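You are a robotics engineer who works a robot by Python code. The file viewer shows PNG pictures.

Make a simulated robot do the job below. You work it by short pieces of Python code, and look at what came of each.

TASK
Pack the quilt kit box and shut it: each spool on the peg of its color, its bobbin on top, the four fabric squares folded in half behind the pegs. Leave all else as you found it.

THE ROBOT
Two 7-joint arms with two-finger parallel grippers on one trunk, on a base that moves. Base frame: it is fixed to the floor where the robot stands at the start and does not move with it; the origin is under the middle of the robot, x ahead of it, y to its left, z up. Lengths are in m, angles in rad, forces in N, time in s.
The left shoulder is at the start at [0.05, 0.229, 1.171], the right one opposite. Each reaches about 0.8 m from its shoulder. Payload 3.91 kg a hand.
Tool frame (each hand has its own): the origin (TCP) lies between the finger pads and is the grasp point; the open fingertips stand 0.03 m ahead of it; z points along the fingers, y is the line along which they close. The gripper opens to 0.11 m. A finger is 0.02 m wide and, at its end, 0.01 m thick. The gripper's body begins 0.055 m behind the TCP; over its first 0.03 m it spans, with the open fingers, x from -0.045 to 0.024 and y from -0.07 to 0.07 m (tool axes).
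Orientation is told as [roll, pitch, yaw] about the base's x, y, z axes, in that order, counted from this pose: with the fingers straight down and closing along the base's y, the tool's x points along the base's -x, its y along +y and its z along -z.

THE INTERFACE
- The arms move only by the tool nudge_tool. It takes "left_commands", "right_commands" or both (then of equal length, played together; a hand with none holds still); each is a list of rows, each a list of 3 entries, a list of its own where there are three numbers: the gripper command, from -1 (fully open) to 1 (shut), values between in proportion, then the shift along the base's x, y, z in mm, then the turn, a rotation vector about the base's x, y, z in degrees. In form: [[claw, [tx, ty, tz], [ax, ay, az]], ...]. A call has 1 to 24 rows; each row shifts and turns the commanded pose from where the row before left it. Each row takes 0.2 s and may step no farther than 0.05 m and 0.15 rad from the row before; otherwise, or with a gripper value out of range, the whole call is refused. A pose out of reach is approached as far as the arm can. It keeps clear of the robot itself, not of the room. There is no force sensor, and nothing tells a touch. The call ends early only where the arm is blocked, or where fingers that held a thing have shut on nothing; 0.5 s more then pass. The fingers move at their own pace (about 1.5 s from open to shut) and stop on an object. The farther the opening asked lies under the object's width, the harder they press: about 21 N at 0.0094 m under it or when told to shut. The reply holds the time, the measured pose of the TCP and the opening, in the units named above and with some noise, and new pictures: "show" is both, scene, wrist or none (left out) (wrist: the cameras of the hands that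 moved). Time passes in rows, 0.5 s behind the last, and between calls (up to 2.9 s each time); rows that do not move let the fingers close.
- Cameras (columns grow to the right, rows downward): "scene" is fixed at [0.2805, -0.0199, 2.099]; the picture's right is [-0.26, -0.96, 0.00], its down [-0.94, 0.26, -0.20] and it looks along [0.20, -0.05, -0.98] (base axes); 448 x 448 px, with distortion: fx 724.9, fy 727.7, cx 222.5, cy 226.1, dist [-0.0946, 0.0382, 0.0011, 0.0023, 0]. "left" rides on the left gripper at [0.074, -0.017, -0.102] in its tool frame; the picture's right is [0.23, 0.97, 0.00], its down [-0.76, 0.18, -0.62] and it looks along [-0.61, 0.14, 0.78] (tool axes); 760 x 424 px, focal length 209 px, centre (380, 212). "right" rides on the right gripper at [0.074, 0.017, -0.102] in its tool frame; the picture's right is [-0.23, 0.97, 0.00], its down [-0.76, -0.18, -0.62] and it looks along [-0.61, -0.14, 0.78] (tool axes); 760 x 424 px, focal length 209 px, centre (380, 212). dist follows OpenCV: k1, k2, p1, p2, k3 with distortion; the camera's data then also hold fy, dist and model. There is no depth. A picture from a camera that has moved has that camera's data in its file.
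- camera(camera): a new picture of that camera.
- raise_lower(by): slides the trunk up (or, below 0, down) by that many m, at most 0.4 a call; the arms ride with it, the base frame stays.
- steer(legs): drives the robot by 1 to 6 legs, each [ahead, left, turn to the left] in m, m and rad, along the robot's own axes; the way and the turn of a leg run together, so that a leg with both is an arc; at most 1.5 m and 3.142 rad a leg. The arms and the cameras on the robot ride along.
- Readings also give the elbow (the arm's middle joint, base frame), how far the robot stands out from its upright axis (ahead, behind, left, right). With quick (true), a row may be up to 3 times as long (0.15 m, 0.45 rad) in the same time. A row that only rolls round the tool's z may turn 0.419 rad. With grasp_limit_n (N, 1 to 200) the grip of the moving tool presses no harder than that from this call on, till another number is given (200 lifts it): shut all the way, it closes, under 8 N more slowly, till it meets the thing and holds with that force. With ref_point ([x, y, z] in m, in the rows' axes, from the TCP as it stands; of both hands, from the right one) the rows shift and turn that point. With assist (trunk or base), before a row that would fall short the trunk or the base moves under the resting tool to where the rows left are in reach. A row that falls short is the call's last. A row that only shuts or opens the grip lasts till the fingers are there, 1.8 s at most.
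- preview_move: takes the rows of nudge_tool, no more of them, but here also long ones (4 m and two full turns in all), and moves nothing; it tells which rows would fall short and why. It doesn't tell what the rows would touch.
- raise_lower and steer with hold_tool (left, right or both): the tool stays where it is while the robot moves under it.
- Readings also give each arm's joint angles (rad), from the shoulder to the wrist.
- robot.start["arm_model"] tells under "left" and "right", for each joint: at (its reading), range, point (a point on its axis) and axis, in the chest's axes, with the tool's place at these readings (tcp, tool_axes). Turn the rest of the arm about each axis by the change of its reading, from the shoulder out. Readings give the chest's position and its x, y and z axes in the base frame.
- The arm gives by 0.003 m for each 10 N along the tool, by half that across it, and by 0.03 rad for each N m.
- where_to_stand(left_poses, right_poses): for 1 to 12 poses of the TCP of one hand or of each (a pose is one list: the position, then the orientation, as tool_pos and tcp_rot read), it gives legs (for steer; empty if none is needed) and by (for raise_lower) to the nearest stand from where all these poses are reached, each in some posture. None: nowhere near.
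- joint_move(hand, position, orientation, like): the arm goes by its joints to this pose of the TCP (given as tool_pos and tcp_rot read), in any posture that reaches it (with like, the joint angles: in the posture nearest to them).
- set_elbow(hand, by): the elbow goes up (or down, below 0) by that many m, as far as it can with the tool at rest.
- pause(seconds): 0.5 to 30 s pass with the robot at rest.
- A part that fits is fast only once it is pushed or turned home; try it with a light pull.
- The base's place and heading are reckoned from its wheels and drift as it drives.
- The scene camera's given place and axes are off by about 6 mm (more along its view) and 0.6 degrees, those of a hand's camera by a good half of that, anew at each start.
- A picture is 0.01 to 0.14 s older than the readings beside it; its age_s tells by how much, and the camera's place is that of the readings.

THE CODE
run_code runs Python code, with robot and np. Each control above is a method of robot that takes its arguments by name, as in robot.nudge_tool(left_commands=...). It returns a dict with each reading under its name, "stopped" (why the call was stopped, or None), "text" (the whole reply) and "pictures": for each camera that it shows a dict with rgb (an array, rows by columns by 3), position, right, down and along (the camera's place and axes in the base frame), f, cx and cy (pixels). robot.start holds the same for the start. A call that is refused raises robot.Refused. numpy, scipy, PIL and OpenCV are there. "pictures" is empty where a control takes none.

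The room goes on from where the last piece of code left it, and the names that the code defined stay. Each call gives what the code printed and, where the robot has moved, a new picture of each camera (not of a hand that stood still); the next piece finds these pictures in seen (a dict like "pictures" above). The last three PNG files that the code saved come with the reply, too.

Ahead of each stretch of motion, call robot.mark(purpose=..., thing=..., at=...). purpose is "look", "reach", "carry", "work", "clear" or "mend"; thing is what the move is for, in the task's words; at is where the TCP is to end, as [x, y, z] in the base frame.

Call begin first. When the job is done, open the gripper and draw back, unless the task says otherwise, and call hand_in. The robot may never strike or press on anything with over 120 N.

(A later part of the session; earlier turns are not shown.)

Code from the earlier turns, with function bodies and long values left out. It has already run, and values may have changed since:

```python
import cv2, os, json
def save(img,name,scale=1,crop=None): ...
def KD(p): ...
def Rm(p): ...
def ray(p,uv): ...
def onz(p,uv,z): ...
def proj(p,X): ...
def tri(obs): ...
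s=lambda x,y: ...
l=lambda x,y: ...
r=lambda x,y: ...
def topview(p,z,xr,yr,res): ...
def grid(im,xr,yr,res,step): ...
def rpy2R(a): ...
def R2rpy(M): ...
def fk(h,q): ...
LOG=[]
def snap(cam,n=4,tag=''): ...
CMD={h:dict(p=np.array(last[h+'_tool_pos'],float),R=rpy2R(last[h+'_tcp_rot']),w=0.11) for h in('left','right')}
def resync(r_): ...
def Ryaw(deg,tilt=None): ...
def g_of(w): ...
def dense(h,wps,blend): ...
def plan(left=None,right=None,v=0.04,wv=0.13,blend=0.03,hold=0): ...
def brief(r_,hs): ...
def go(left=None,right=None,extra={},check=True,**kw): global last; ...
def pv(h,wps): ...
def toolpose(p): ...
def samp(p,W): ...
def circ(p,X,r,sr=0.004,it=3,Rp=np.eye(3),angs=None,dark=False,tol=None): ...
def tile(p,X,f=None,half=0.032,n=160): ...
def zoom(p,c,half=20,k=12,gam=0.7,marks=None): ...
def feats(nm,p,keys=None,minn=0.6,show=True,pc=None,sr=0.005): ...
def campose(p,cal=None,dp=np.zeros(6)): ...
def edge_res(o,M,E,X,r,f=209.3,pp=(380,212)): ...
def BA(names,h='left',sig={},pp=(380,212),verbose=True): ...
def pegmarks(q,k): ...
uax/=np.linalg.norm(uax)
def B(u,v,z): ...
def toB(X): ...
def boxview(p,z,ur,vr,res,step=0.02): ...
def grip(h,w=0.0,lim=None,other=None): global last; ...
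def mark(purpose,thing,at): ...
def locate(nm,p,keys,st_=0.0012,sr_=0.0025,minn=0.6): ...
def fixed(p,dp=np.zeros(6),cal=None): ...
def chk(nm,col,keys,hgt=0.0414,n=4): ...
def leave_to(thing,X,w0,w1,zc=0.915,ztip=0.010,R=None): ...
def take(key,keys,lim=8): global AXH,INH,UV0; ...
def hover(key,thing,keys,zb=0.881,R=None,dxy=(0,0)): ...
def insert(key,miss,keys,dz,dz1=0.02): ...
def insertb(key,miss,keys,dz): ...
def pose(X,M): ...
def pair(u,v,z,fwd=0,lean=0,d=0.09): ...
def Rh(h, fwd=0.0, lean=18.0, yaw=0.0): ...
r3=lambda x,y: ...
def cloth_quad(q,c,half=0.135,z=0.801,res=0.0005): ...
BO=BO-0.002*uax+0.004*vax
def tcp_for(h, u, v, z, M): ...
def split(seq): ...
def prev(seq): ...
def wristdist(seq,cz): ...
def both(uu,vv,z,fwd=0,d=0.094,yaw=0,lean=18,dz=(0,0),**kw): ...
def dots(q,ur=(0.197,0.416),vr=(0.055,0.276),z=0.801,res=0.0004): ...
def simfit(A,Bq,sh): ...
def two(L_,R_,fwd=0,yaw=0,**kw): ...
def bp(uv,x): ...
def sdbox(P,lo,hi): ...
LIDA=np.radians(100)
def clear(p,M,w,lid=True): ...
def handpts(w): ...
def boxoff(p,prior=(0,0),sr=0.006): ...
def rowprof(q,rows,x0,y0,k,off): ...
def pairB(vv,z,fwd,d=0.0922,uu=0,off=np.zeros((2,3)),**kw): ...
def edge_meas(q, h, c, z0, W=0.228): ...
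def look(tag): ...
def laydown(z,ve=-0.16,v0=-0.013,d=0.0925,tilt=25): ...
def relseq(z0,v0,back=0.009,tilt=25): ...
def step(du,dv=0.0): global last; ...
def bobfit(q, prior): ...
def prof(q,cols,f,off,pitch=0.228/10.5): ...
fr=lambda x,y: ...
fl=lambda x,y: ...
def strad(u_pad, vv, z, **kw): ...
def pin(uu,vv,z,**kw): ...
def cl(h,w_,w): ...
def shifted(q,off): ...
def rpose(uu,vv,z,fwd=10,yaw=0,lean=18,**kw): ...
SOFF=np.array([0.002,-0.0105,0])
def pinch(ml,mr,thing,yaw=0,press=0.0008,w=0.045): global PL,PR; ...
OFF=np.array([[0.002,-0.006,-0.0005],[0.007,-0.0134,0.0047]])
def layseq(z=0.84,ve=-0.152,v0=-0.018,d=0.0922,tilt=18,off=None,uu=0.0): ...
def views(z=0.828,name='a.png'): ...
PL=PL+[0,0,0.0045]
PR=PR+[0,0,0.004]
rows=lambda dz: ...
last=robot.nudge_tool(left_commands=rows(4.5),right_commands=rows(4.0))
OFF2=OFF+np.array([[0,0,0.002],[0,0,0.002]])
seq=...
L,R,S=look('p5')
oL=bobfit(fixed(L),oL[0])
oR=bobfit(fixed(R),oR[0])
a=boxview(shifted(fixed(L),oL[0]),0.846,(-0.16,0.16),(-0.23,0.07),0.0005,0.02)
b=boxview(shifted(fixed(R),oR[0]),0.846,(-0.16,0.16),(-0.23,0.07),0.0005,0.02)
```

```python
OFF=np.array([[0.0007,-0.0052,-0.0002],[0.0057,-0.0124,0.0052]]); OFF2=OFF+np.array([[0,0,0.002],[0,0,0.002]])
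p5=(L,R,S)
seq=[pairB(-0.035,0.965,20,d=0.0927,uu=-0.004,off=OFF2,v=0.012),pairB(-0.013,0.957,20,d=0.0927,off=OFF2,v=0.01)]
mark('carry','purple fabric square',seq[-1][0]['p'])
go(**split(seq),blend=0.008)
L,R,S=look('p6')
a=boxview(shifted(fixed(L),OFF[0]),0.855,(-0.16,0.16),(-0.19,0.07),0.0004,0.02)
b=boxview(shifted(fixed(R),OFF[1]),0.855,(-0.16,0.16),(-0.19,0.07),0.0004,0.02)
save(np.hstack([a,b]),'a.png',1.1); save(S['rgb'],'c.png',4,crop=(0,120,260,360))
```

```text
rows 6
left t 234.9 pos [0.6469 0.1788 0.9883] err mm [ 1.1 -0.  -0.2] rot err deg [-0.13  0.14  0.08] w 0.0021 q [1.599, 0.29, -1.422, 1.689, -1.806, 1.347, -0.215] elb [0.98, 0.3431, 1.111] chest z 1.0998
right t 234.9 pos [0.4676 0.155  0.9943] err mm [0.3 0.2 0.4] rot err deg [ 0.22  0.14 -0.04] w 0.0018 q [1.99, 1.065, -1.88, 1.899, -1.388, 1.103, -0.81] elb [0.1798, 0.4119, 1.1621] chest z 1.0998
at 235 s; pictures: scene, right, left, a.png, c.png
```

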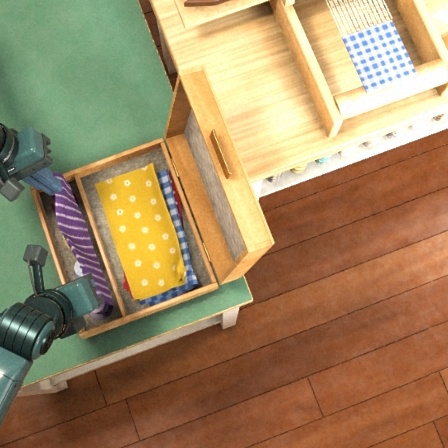

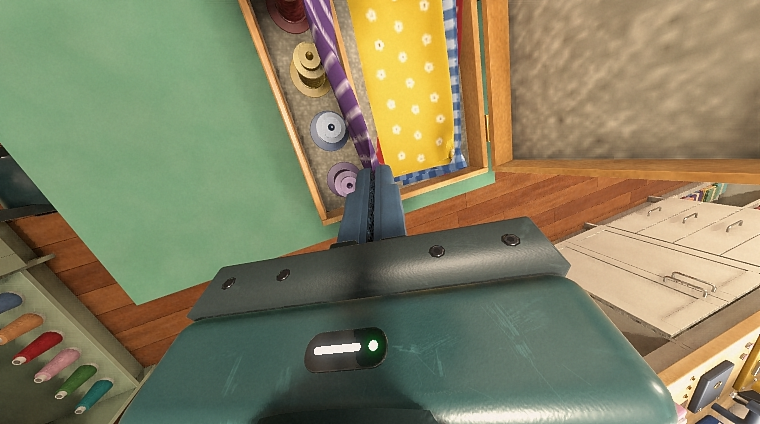

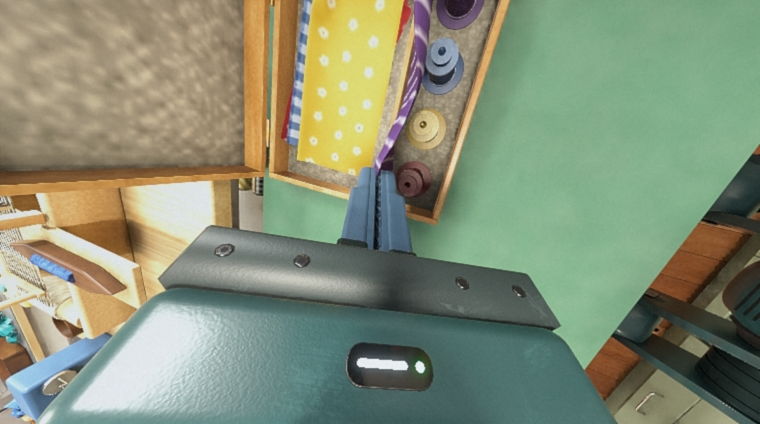

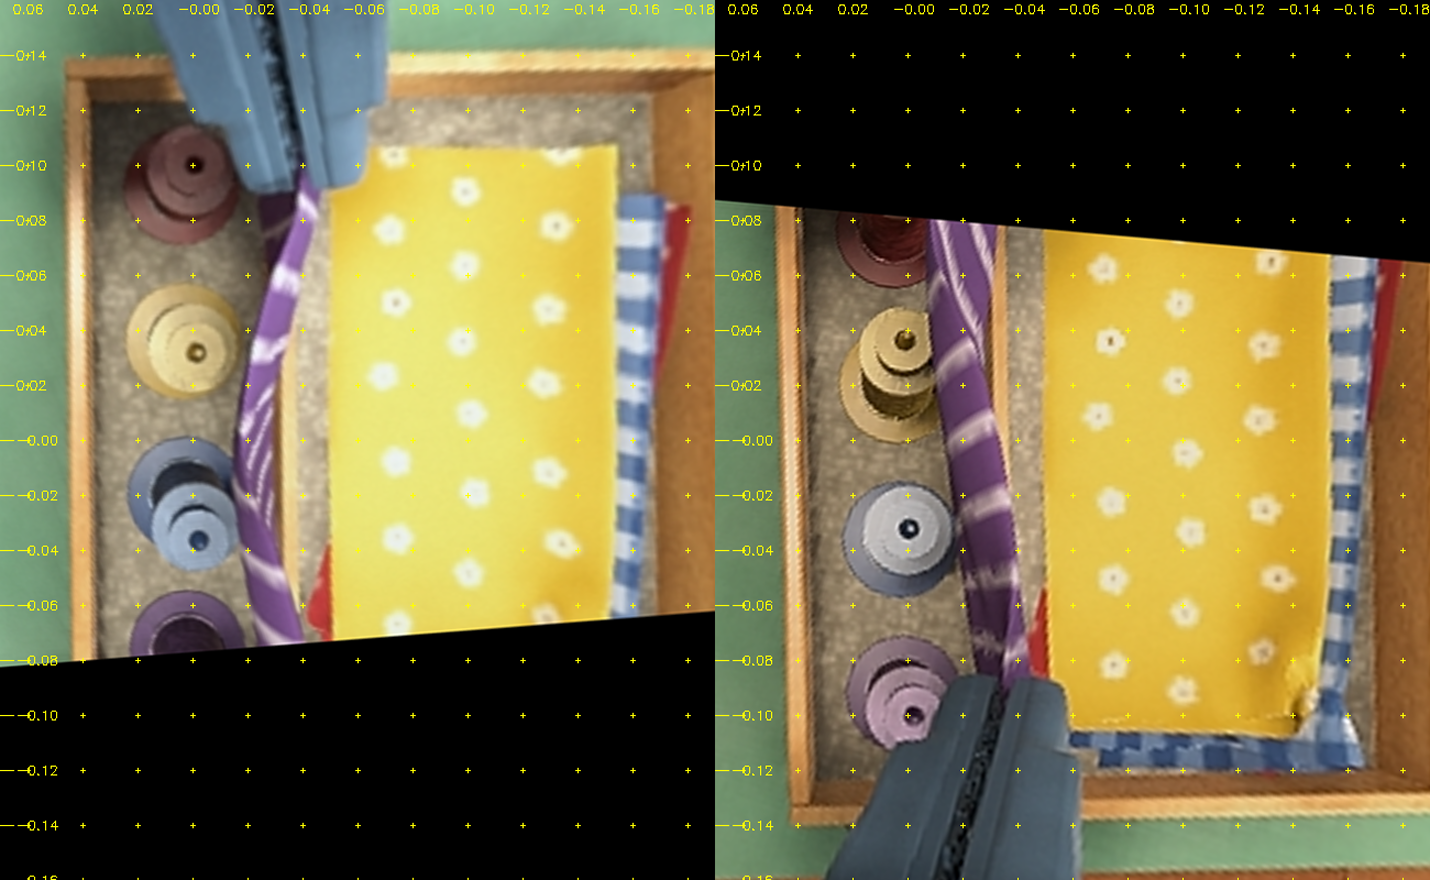

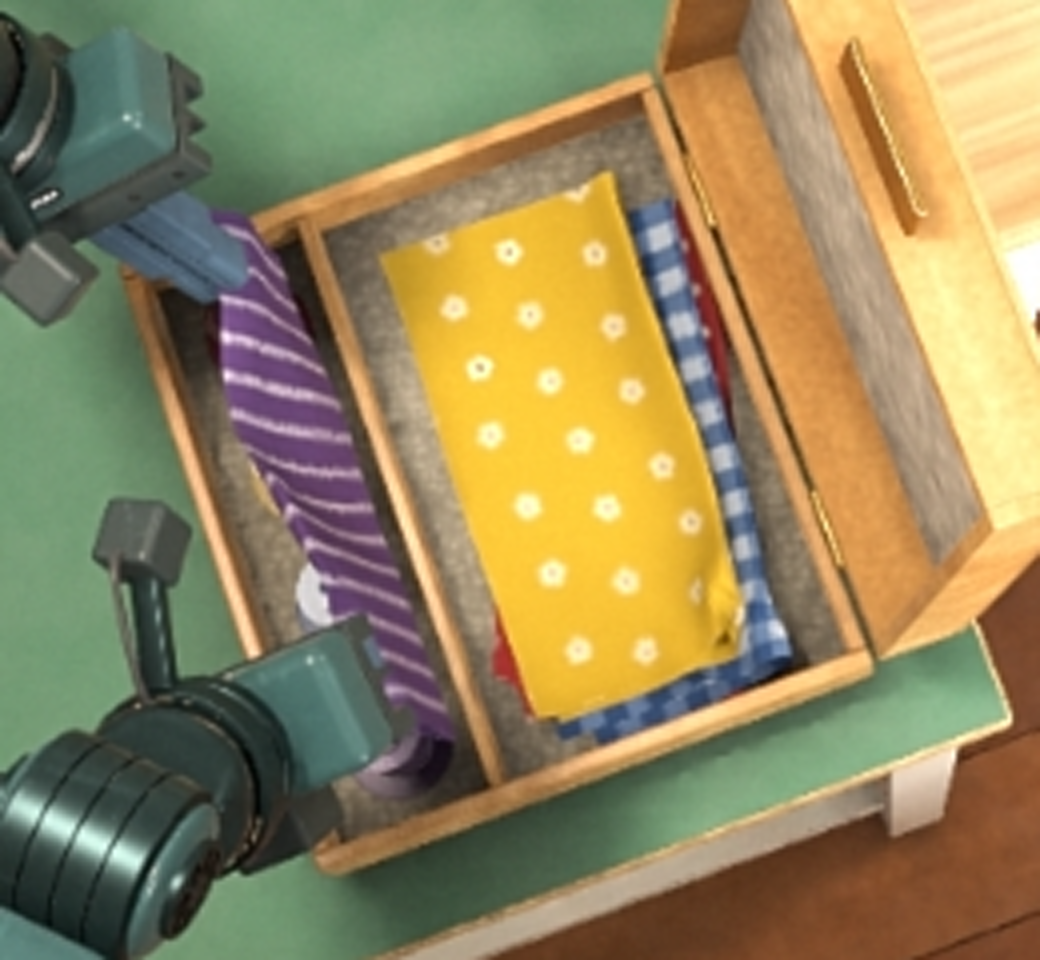

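```python
seq=layseq(v0=-0.014,d=0.0927,z=0.841)[:-1]+[pairB(-0.154,0.840,18,d=0.0927,off=OFF,v=0.012)]
prev(seq)
mark('work','purple fabric square',seq[-1][0]['p'])
go(**split(seq),blend=0.008)
L,R,S=look('p7'); views(0.83)
```

```text
every row is in reach
rows 15
left t 238.8 pos [0.6596 0.0376 0.8696] err mm [ 0.5  0.2 -0.3] rot err deg [-0.37 -0.19 -0.05] w 0.0021 q [1.412, 0.038, -1.47, 0.899, -1.777, 1.105, -0.768] elb [0.904, 0.331, 1.053] chest z 1.0998
right t 238.8 pos [0.4808 0.0134 0.8758] err mm [0.2 0.  0.5] rot err deg [-0.3  -0.1   0.11] w 0.0018 q [1.627, 0.674, -1.857, 1.171, -1.26, 0.939, -1.211] elb [0.273, 0.3209, 1.1079] chest z 1.0998
at 239 s; pictures: scene, right, left, a.png, c.png
```

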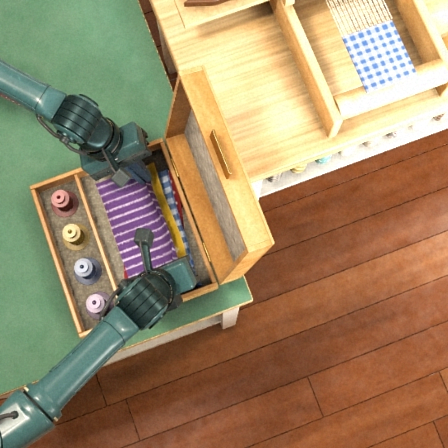

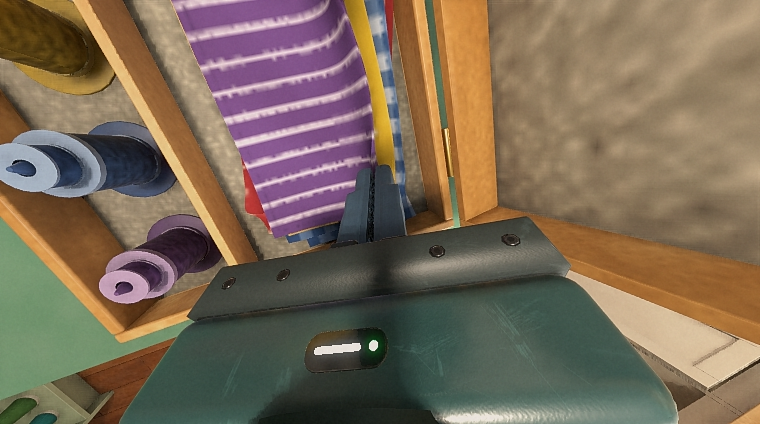

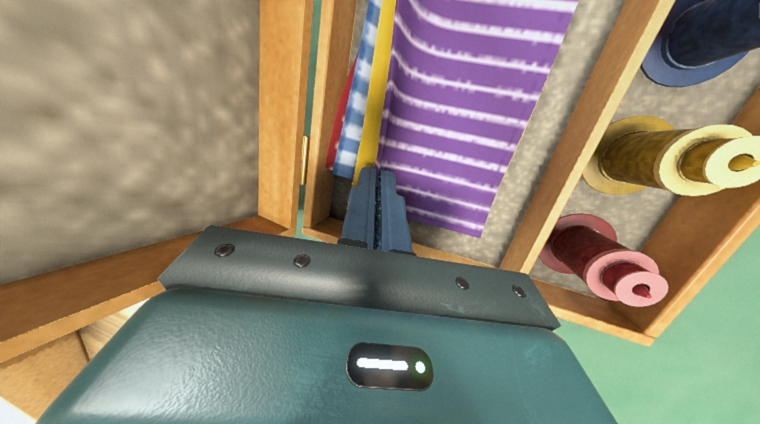

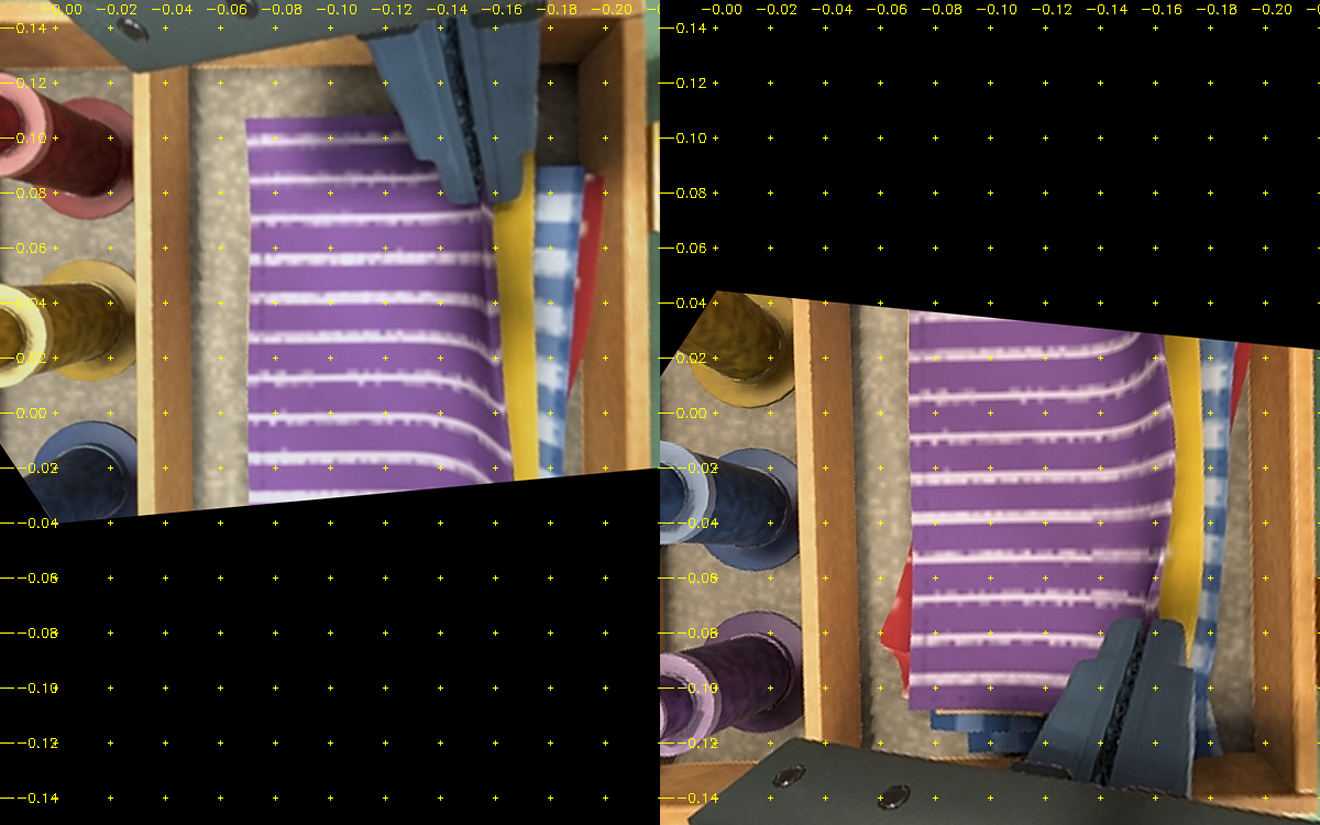

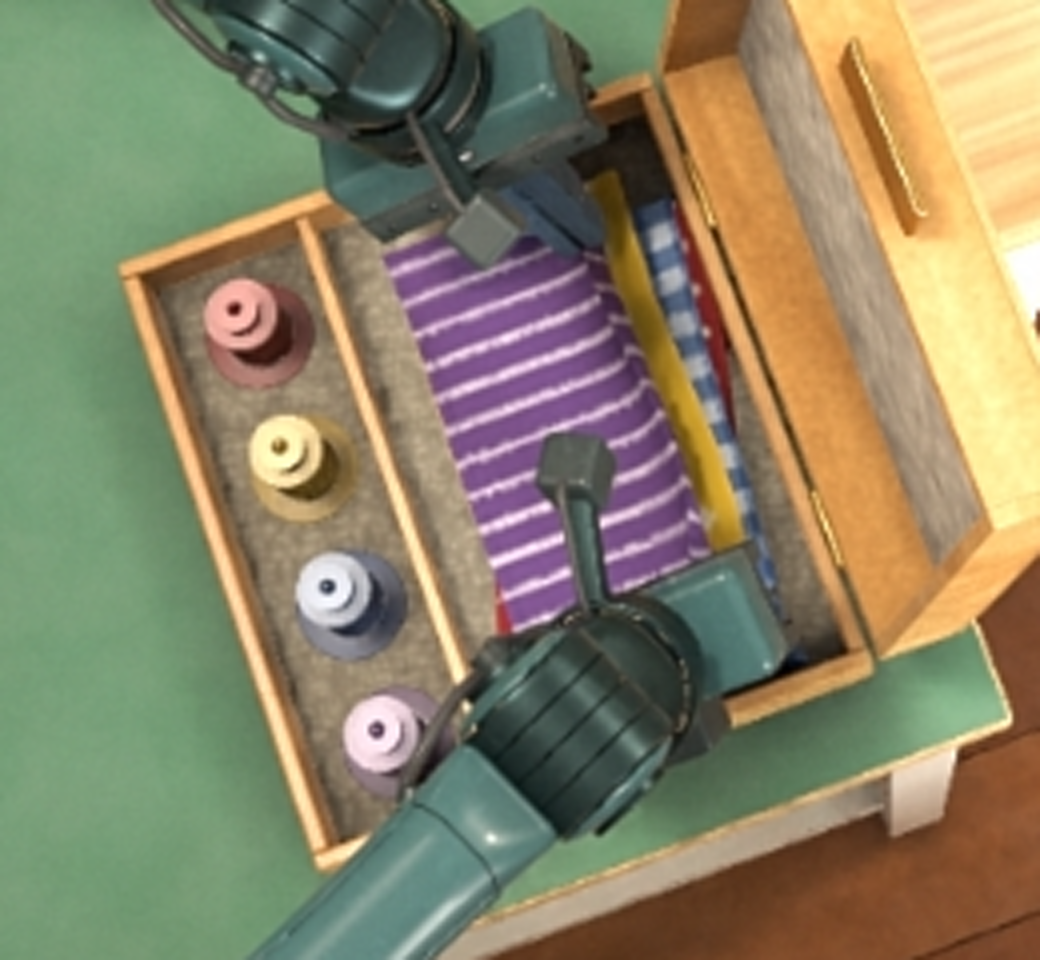

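```python
k=dict(d=0.0927,off=OFF)
seq=[pairB(-0.155,0.840,18,v=0.0005,w=0.013,**k),pairB(-0.176,0.839,18,v=0.007,b=0.003,**k),pairB(-0.175,0.865,18,v=0.014,b=0.008,**k),pairB(-0.135,0.92,18,v=0.025,**k)]
prev(seq); print(cl('left',seq[1][0],0.013),cl('right',seq[1][1],0.013))
mark('clear','purple fabric square',seq[-1][0]['p'])
go(**split(seq),blend=0.001)
L,R,S=look('p8'); views(0.83)
```

```text
every row is in reach
('back', np.float64(7.3)) ('back', np.float64(7.3))
rows 13
left t 243.1 pos [0.6568 0.0557 0.9496] err mm [-0.5 -0.6 -0.3] rot err deg [-0.04 -0.02  0.08] w 0.0122 q [1.536, 0.093, -1.428, 1.047, -1.731, 1.237, -0.672] elb [0.9209, 0.3289, 1.0918] chest z 1.1006
right t 243.1 pos [0.4782 0.0316 0.9555] err mm [-0.6 -0.7  0.2] rot err deg [-0.02 -0.1   0.08] w 0.0134 q [1.789, 0.738, -1.85, 1.292, -1.241, 1.068, -1.134] elb [0.2559, 0.336, 1.1481] chest z 1.1006
at 243 s; pictures: scene, right, left, a.png, c.png
```

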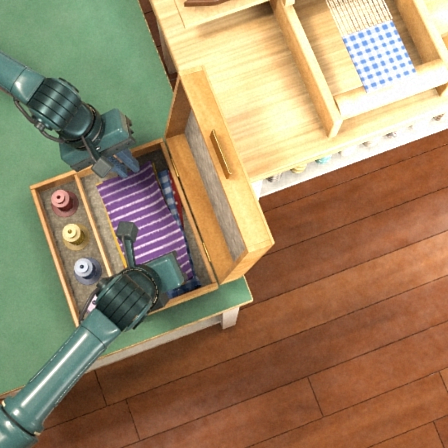

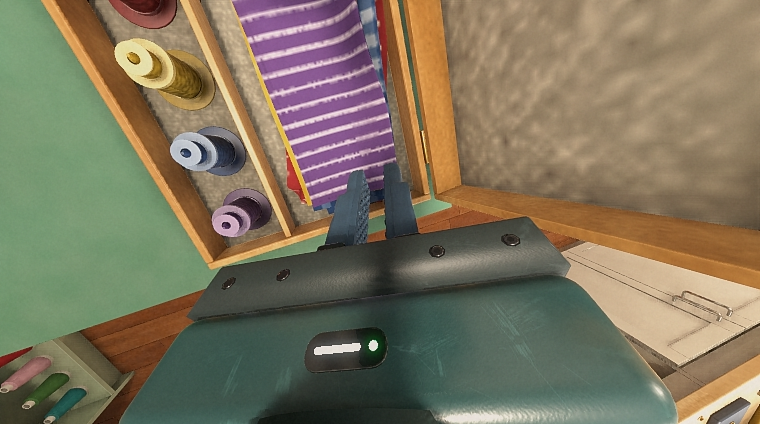

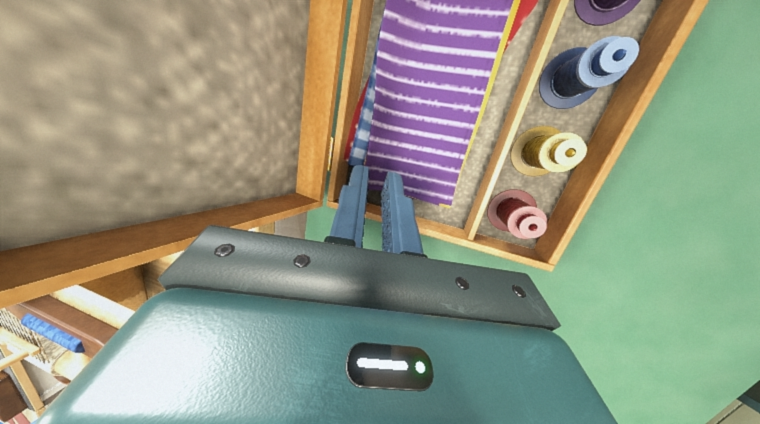

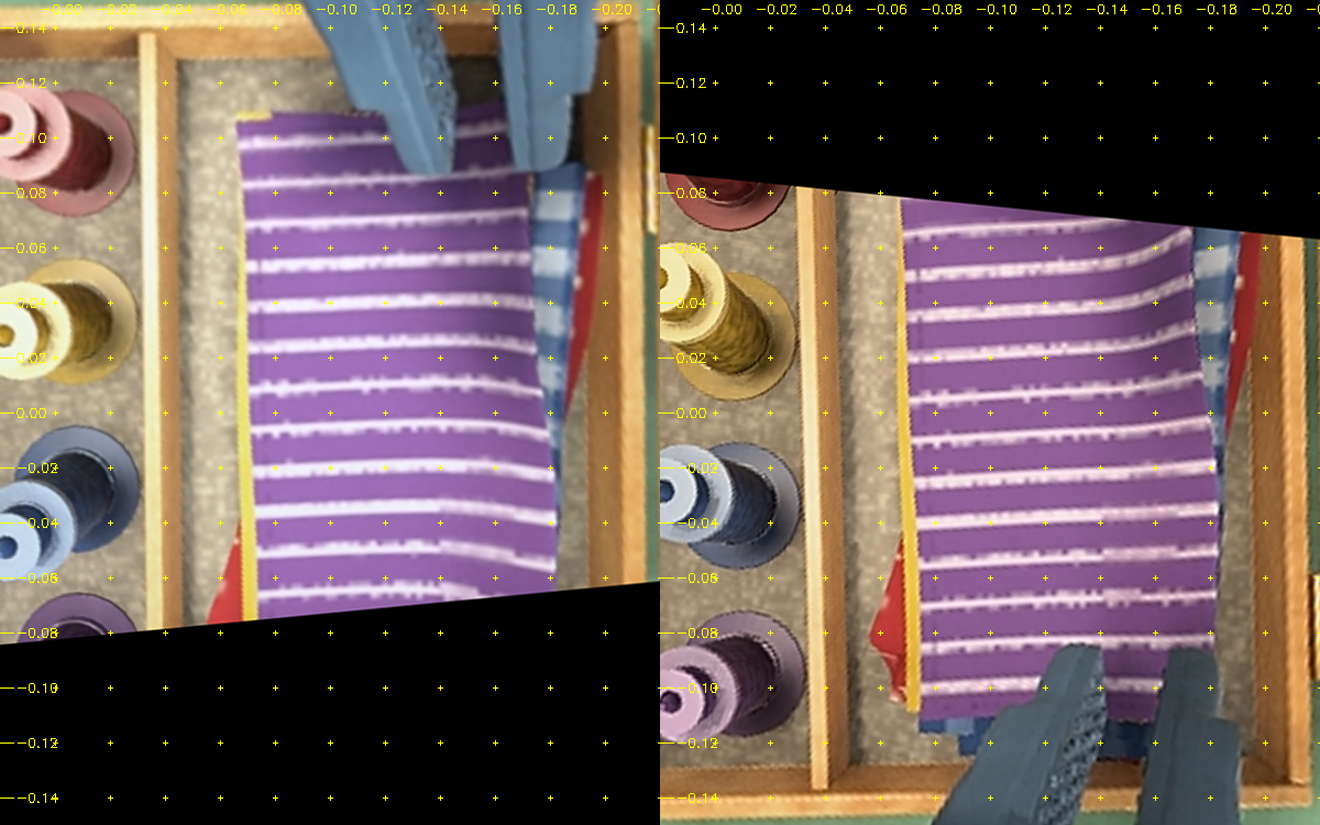

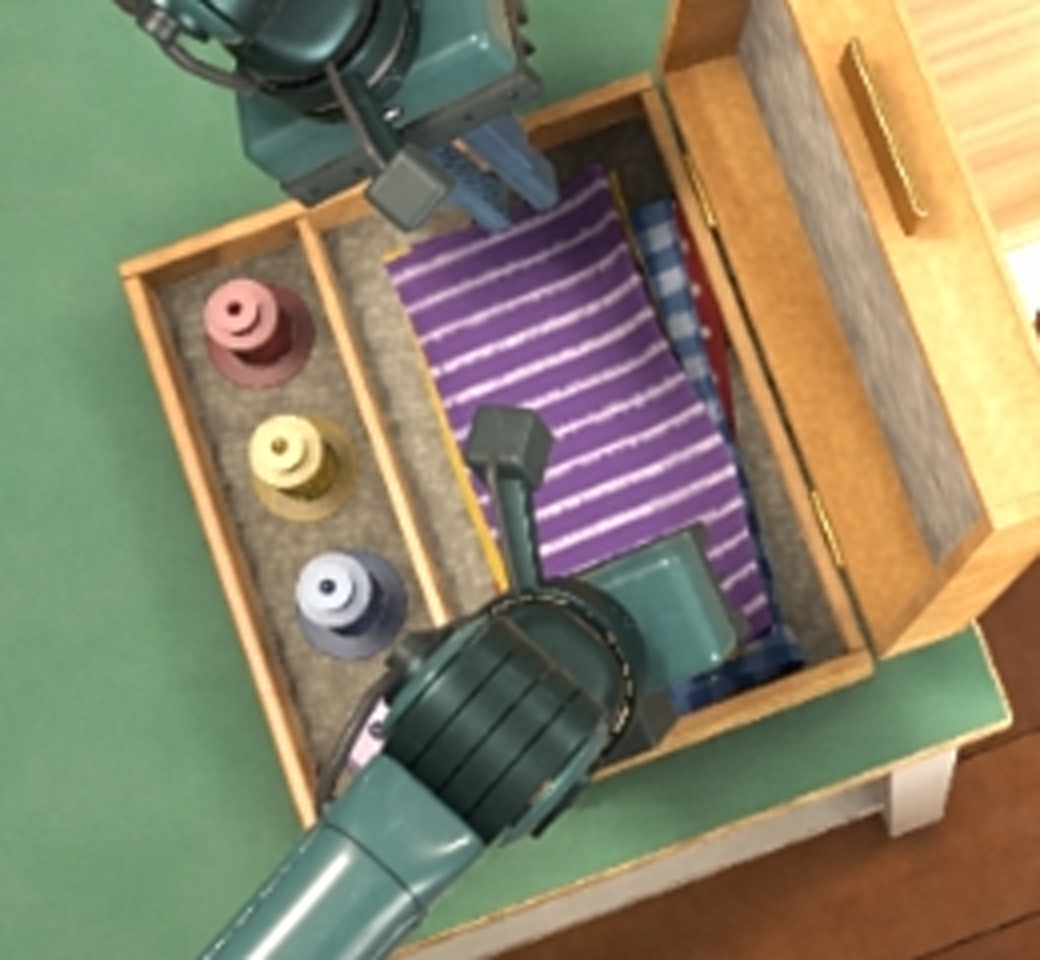

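```python
L=snap('left',8,'p8b'); R=snap('right',8,'p8b')
qL=shifted(fixed(L),OFF[0]); qR=shifted(fixed(R),OFF[1])
ur=(-0.08,0.08); vr=(-0.2,-0.06); res=0.0004
zs=np.arange(0.818,0.862,0.001)
def gray(q,z):
    f=boxview(q,z,ur,vr,res,0).astype(np.float32); g=f[...,1]
    g=cv2.GaussianBlur(g,(0,0),1.5); m=cv2.GaussianBlur(g,(0,0),14); s=np.sqrt(cv2.GaussianBlur((g-m)**2,(0,0),14))+3
    return (g-m)/s
C=np.array([cv2.GaussianBlur(gray(qL,z)*gray(qR,z),(0,0),sigmaX=5,sigmaY=22) for z in zs])
for uu in(0.06,0.04,0.02,0,-0.02,-0.04,-0.06):
    row=[]
    for vv in(-0.08,-0.1,-0.12,-0.14,-0.15,-0.16,-0.167):
        c=C[:,int((ur[1]-uu)/res),int((vr[1]-vv)/res)]; row.append('%.3f(%.1f)'%(zs[c.argmax()],c.max()))
    print(uu,row)
save(np.hstack([zoom(L,(410,140),75,5,1.0),zoom(R,(345,140),75,5,0.8)]),'b.png')
```

```text
0.06 ['0.823(0.8)', '0.824(0.7)', '0.825(0.8)', '0.826(0.7)', '0.827(0.6)', '0.839(0.4)', '0.846(0.6)']
0.04 ['0.853(0.9)', '0.823(0.9)', '0.824(0.8)', '0.856(0.8)', '0.827(0.8)', '0.836(0.6)', '0.845(0.7)']
0.02 ['0.853(0.9)', '0.823(0.8)', '0.823(0.8)', '0.824(0.9)', '0.826(0.8)', '0.832(0.6)', '0.841(0.7)']
0 ['0.853(0.9)', '0.822(0.8)', '0.823(0.8)', '0.824(0.8)', '0.825(0.9)', '0.829(0.7)', '0.834(0.7)']
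-0.02 ['0.852(0.9)', '0.821(0.9)', '0.822(0.9)', '0.823(0.8)', '0.824(0.9)', '0.862(0.8)', '0.832(0.8)']
-0.04 ['0.851(0.9)', '0.821(0.9)', '0.822(0.8)', '0.823(0.8)', '0.825(0.8)', '0.829(0.8)', '0.833(0.7)']
-0.06 ['0.820(0.8)', '0.821(0.8)', '0.822(0.7)', '0.823(0.7)', '0.826(0.7)', '0.828(0.6)', '0.855(0.2)']
at 243 s; pictures: b.png
```

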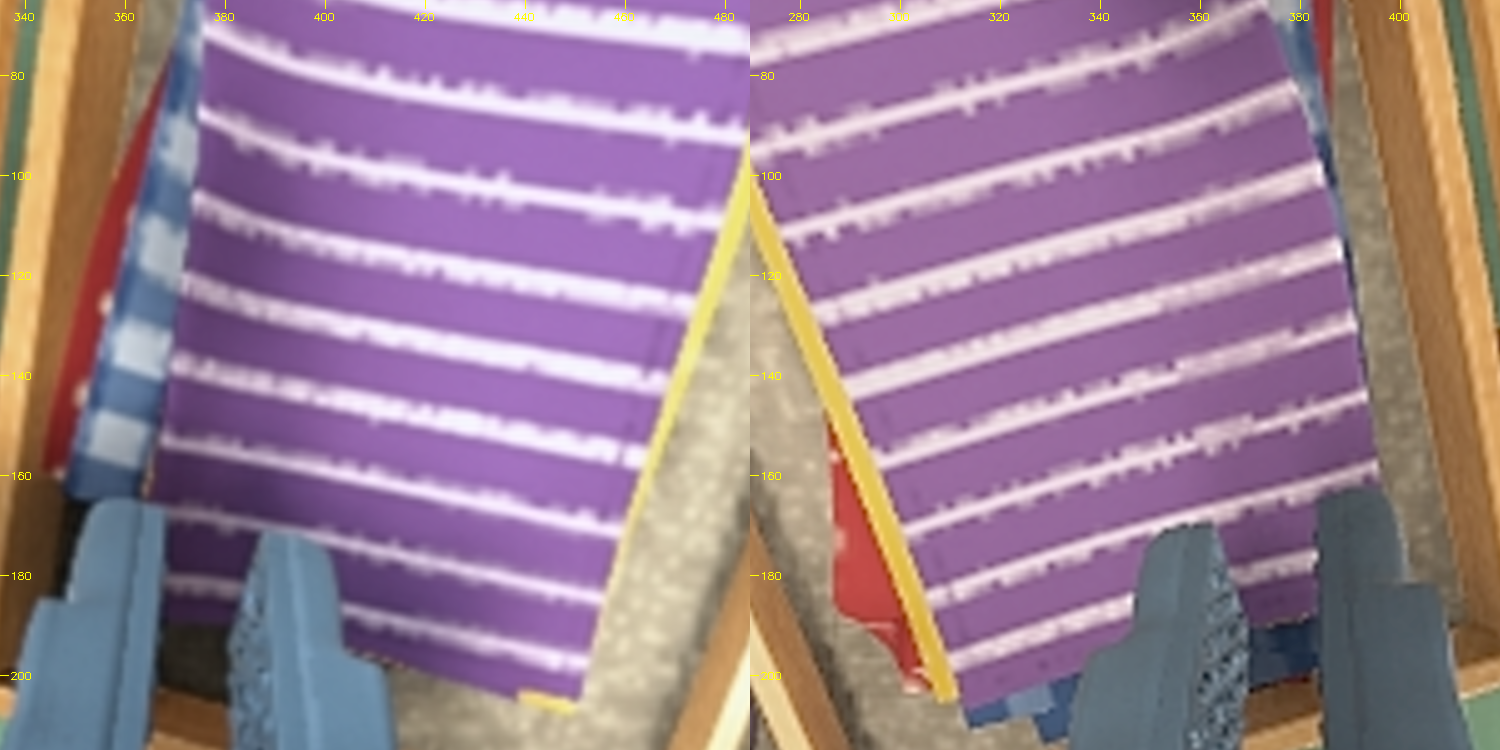

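```python
T0=B(0,-0.272,1.115); print(np.degrees(LIDA))
c=[]
for i,p in enumerate(LOG):
    if p['cam']=='scene': continue
    q=fixed(p); d=(T0-q['position'])@Rm(q)
    if d[2]<0.03: continue
    uv=proj(q,T0)
    if 0<uv[0]<760 and 0<uv[1]<424: c.append(i); print(i,p['cam'],p['tag'],np.round(uv),np.round(toB(q['position']),3),round(float(np.linalg.norm(d)),2))
S=snap('scene',12,'lid0'); qS=shifted(fixed(S),SOFF) if 'fixed' in dir() else S
print(proj(qS,T0)); save(zoom(S,(222,160),50,10,1.2),'a.png')
```

```text
100.0
0 left start [ 70. 241.] [-0.136 -0.066  1.22 ] 0.27
1 right start [511. 287.] [-0.318 -0.365  1.285] 0.37
4 right p1 [525. 232.] [-0.206 -0.375  1.285] 0.29
43 right aisle [459. 365.] [-0.065  0.366  1.285] 0.66
45 right standA [457. 339.] [-0.046  0.206  1.285] 0.51
Traceback (most recent call last):
  File "code102", line 10, in <module>
    S=snap('scene',12,'lid0'); qS=shifted(fixed(S),SOFF) if 'fixed' in dir() else S
                                          ~~~~~^^^
  File "code15", line 17, in fixed
    q=_fixed(p,dp,cal)
  File "code11", line 25, in fixed
    o,M=campose(p,cal,dp); q=dict(p); q.update(position=o,right=M[:,0],down=M[:,1],along=M[:,2]); q['raw']=p; return q
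        ~~~~~~~^^^^^^^^^^
  File "code11", line 20, in campose
    h=p['cam']; cal=CAL[h] if cal is None else cal
                    ~~~^^^
KeyError: 'scene'
at 243 s; pictures: none, as the robot has not moved
```

```python
print(SOFF, BO)
ims=[]
for i in(0,1,4):
    q=fixed(LOG[i]); uv=proj(q,T0); ims.append(zoom(q,uv,45,6,0.9))
save(np.hstack(ims),'a.png')
qS=shifted(S,SOFF); print(proj(qS,T0)); save(zoom(S,(222,160),50,10,1.2),'b.png')
save(LOG[0]['rgb'],'c.png',1.5)
```

```text
[ 0.002  -0.0105  0.    ] [0.5523 0.1774 0.    ]
[223.4376 151.2114]
at 243 s; pictures: a.png, b.png, c.png
```

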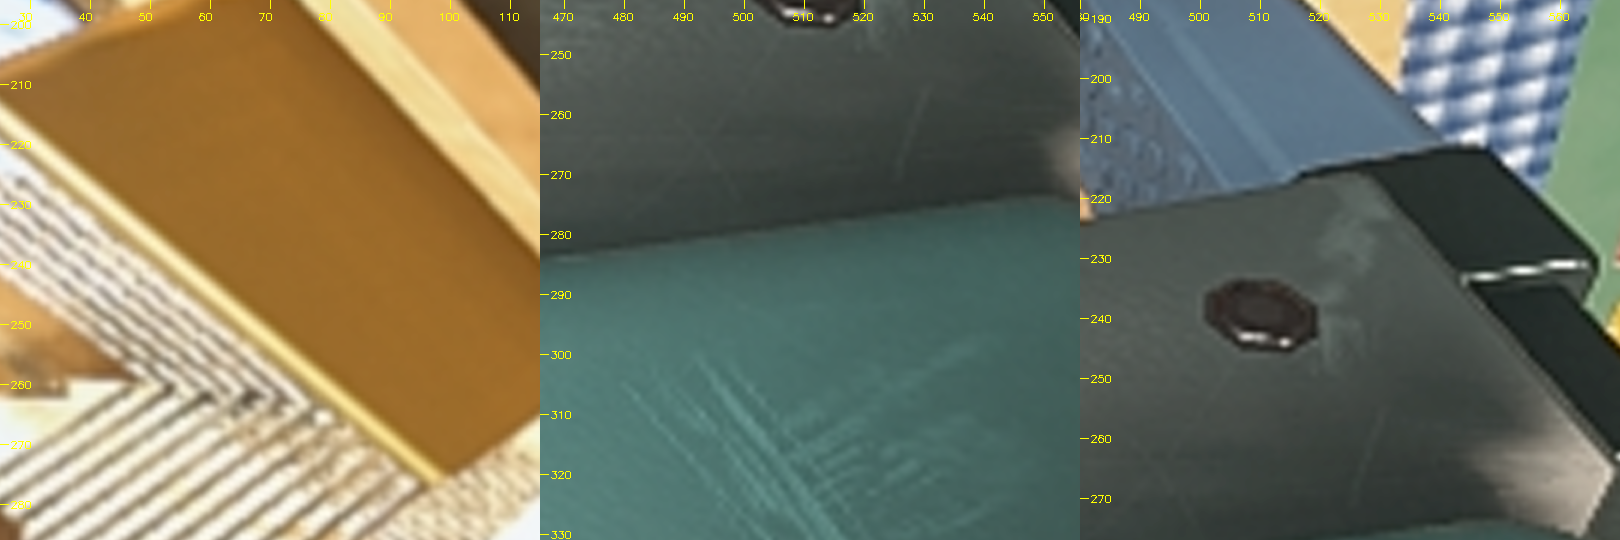

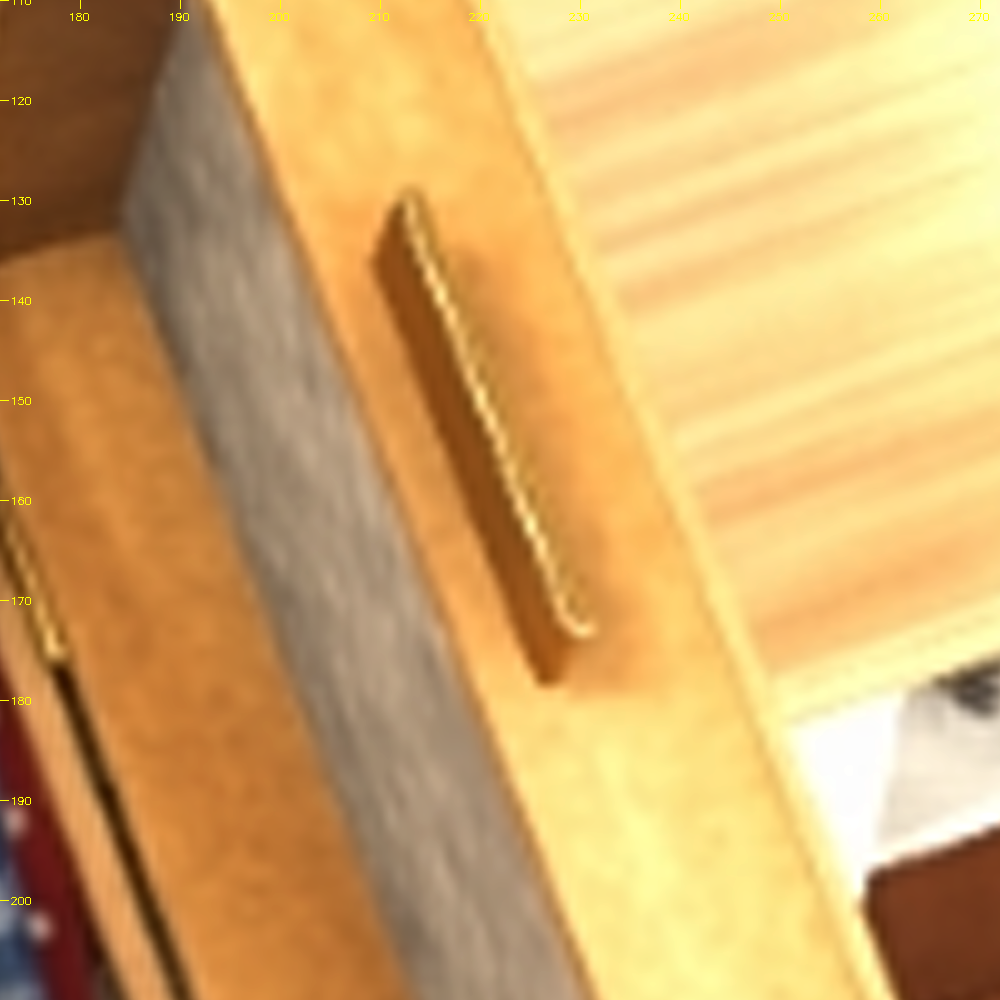

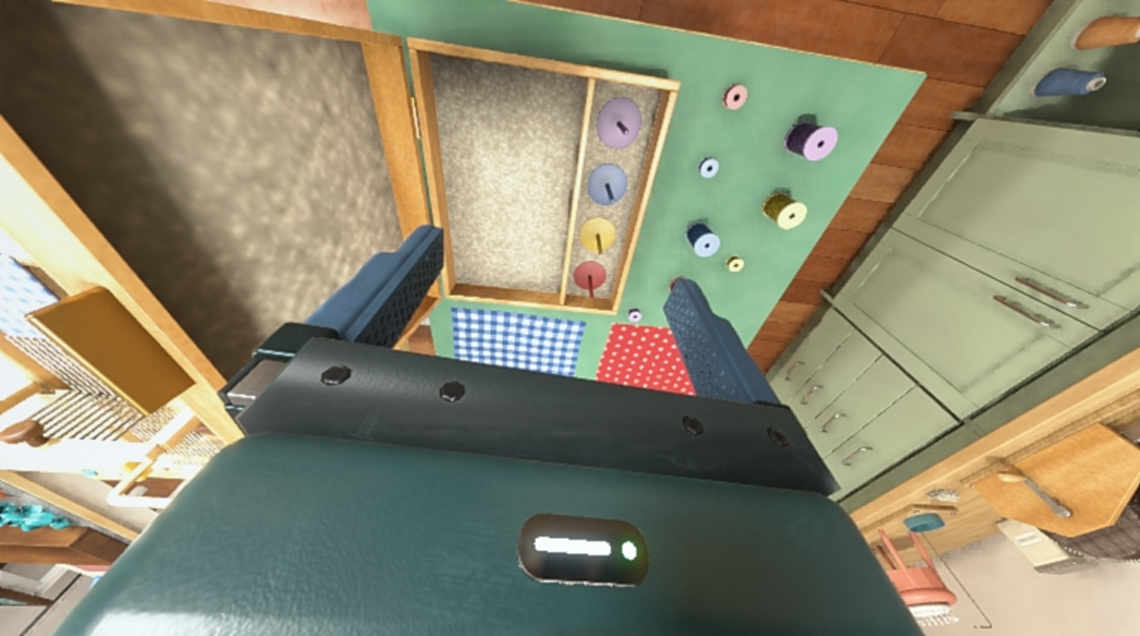

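```python
q0=fixed(LOG[0]); save(zoom(q0,(75,233),65,8,0.8),'a.png')
save(zoom(S,(225,160),100,5,1.3),'b.png')
```

```text
at 243 s; pictures: a.png, b.png
```

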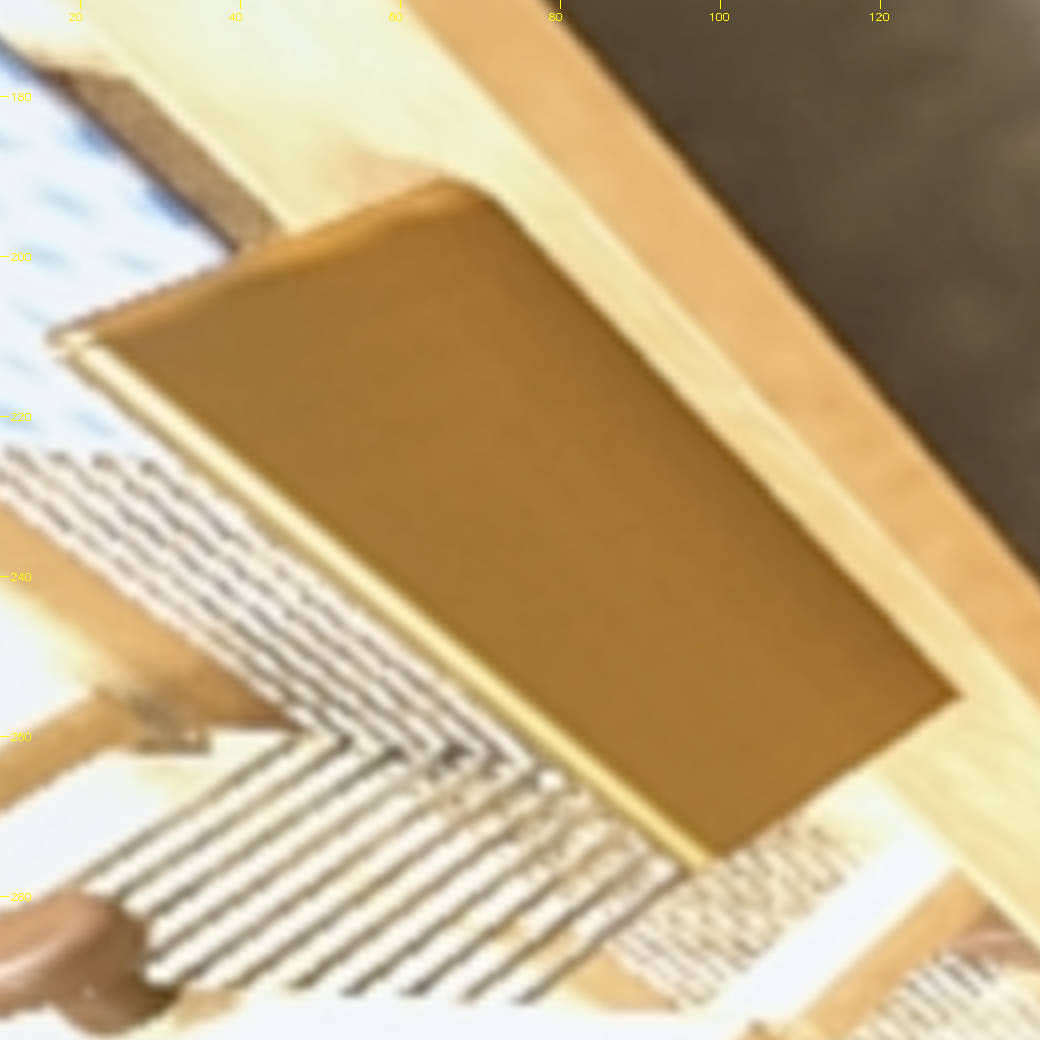

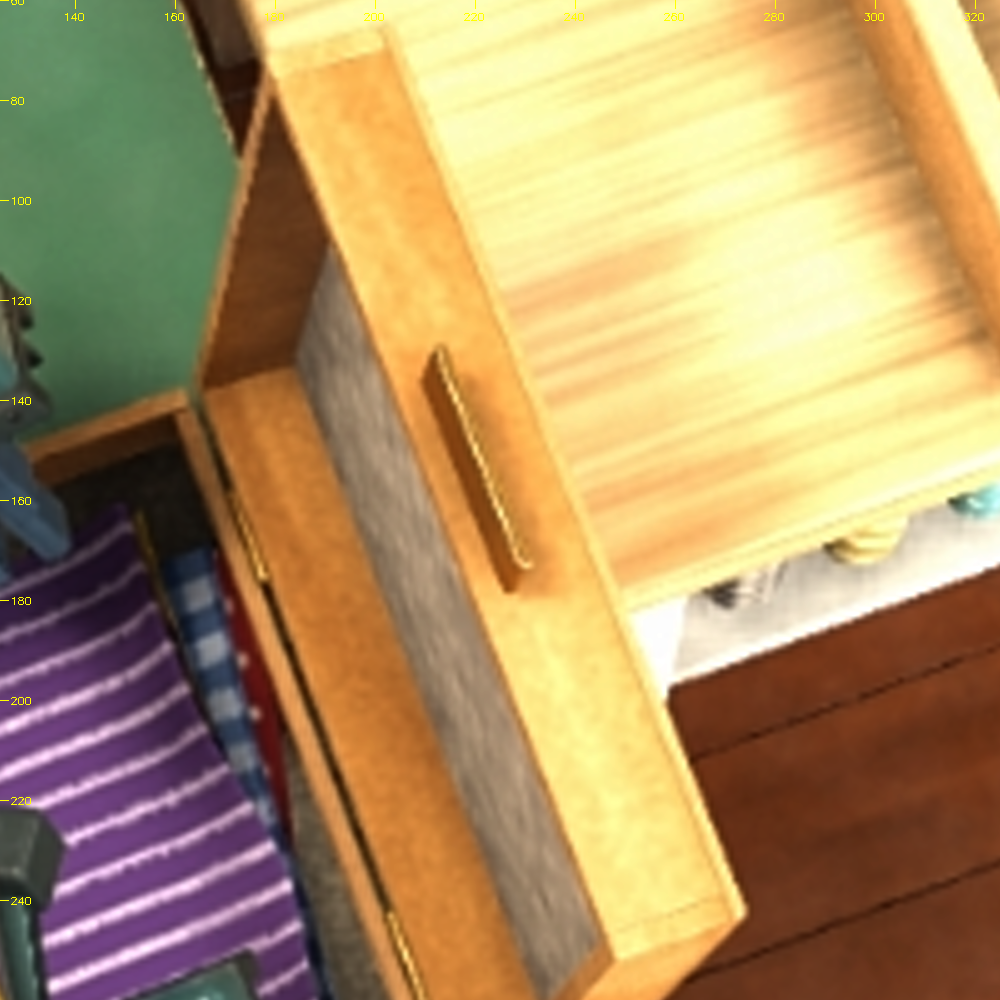

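```python
for nm,a,b in(('top near',(21,211),(228.3,172)),('top far',(99,275.5),(212.3,129.7)),('base near',(69.5,191.8),(226.3,178.7)),('base far',(130.5,254.7),(209.2,136))):
    X,r_=tri([(q0,a),(qS,b)]); print(nm,np.round(toB(X),4),np.round(r_,4))
def onu(q,px,uu):
    o,d=ray(q,px); t=(uu-(o-BO)@uax)/(d@uax); return toB(o+t*d)
for nm,px,uu in(('lid rim far',(180,76),0.143),('lid top far',(204,69),0.143),('lid rim near',(249,252),-0.143),('lid top near',(274.6,242.8),-0.143),('lid base far',(164.3,137.5),0.143)):
    print(nm,np.round(onu(qS,px,uu),4),np.round(toB(onz(qS,px,1.097)),4))
# hinge from the hand pictures with the hands low in the box
for tag in('p7','y6','p8b'):
    for p in LOG:
        if p['tag']==tag and p['cam']!='scene': print(tag,p['cam'],np.round(toB(shifted(fixed(p),OFF[0 if p['cam']=='left' else 1])['position']),3))
```

```text
top near [-0.0332 -0.267   1.122 ] [0.0004 0.0004]
top far [ 0.0331 -0.2681  1.1211] [0.0005 0.0005]
base near [-0.0349 -0.2627  1.1011] [0.0007 0.0007]
base far [ 0.0326 -0.2629  1.1   ] [0.0006 0.0006]
lid rim far [ 0.143  -0.2563  1.0829] [ 0.137 -0.255  1.097]
lid top far [ 0.143  -0.2946  1.0776] [ 0.1347 -0.2921  1.097 ]
lid rim near [-0.143  -0.2567  1.0848] [-0.1448 -0.2555  1.097 ]
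lid top near [-0.143 -0.296  1.081] [-0.1453 -0.2939  1.097 ]
lid base far [ 0.143  -0.2114  0.8431] [ 0.0552 -0.2011  1.097 ]
p7 left [ 0.052 -0.119  0.987]
p7 right [-0.056 -0.127  0.993]
y6 left [ 0.053 -0.118  0.985]
y6 right [-0.055 -0.125  0.989]
p8b left [ 0.052 -0.101  1.067]
p8b right [-0.057 -0.109  1.072]
at 243 s; pictures: none, as the robot has not moved
```

```python
def lp(uu,vv,z,fwd=18,lean=12,**kw):
    M=Rh('left',fwd,lean,0); return dict(p=tcp_for('left',*(np.array([uu,vv,z])+OFF[0]),M),R=M,**kw)
seqL=[lp(0.087,-0.157,0.868,w=0.0,v=0.014,b=0.008),lp(0.087,-0.165,0.847,v=0.009,b=0.004),lp(0.087,-0.177,0.8325,v=0.006,b=0.0005)]
print(robot.preview_move(left_commands=pv('left',seqL))['text'],[cl('left',w_,0.0) for w_ in seqL])
up=[lp(0.087,-0.176,0.852,v=0.009,b=0.006),lp(0.095,-0.135,0.91,lean=14,v=0.022)]
mark('work','purple fabric square',seqL[-1]['p'])
go(left=seqL+up,blend=0.001)
L,R,S=look('p9'); views(0.83)
```

```text
every row is in reach [('lid', np.float64(40.1)), ('back', np.float64(24.8)), ('back', np.float64(12.5))]
rows 17
left t 246.8 pos [0.6568 0.0555 0.94  ] err mm [-0.6 -0.8  0.2] rot err deg [-0.16 -0.24  0.26] w 0.0 q [1.548, 0.056, -1.471, 1.016, -1.758, 1.264, -0.642] elb [0.9091, 0.3282, 1.0949] chest z 1.1006
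at 247 s; pictures: scene, left, a.png, c.png
```

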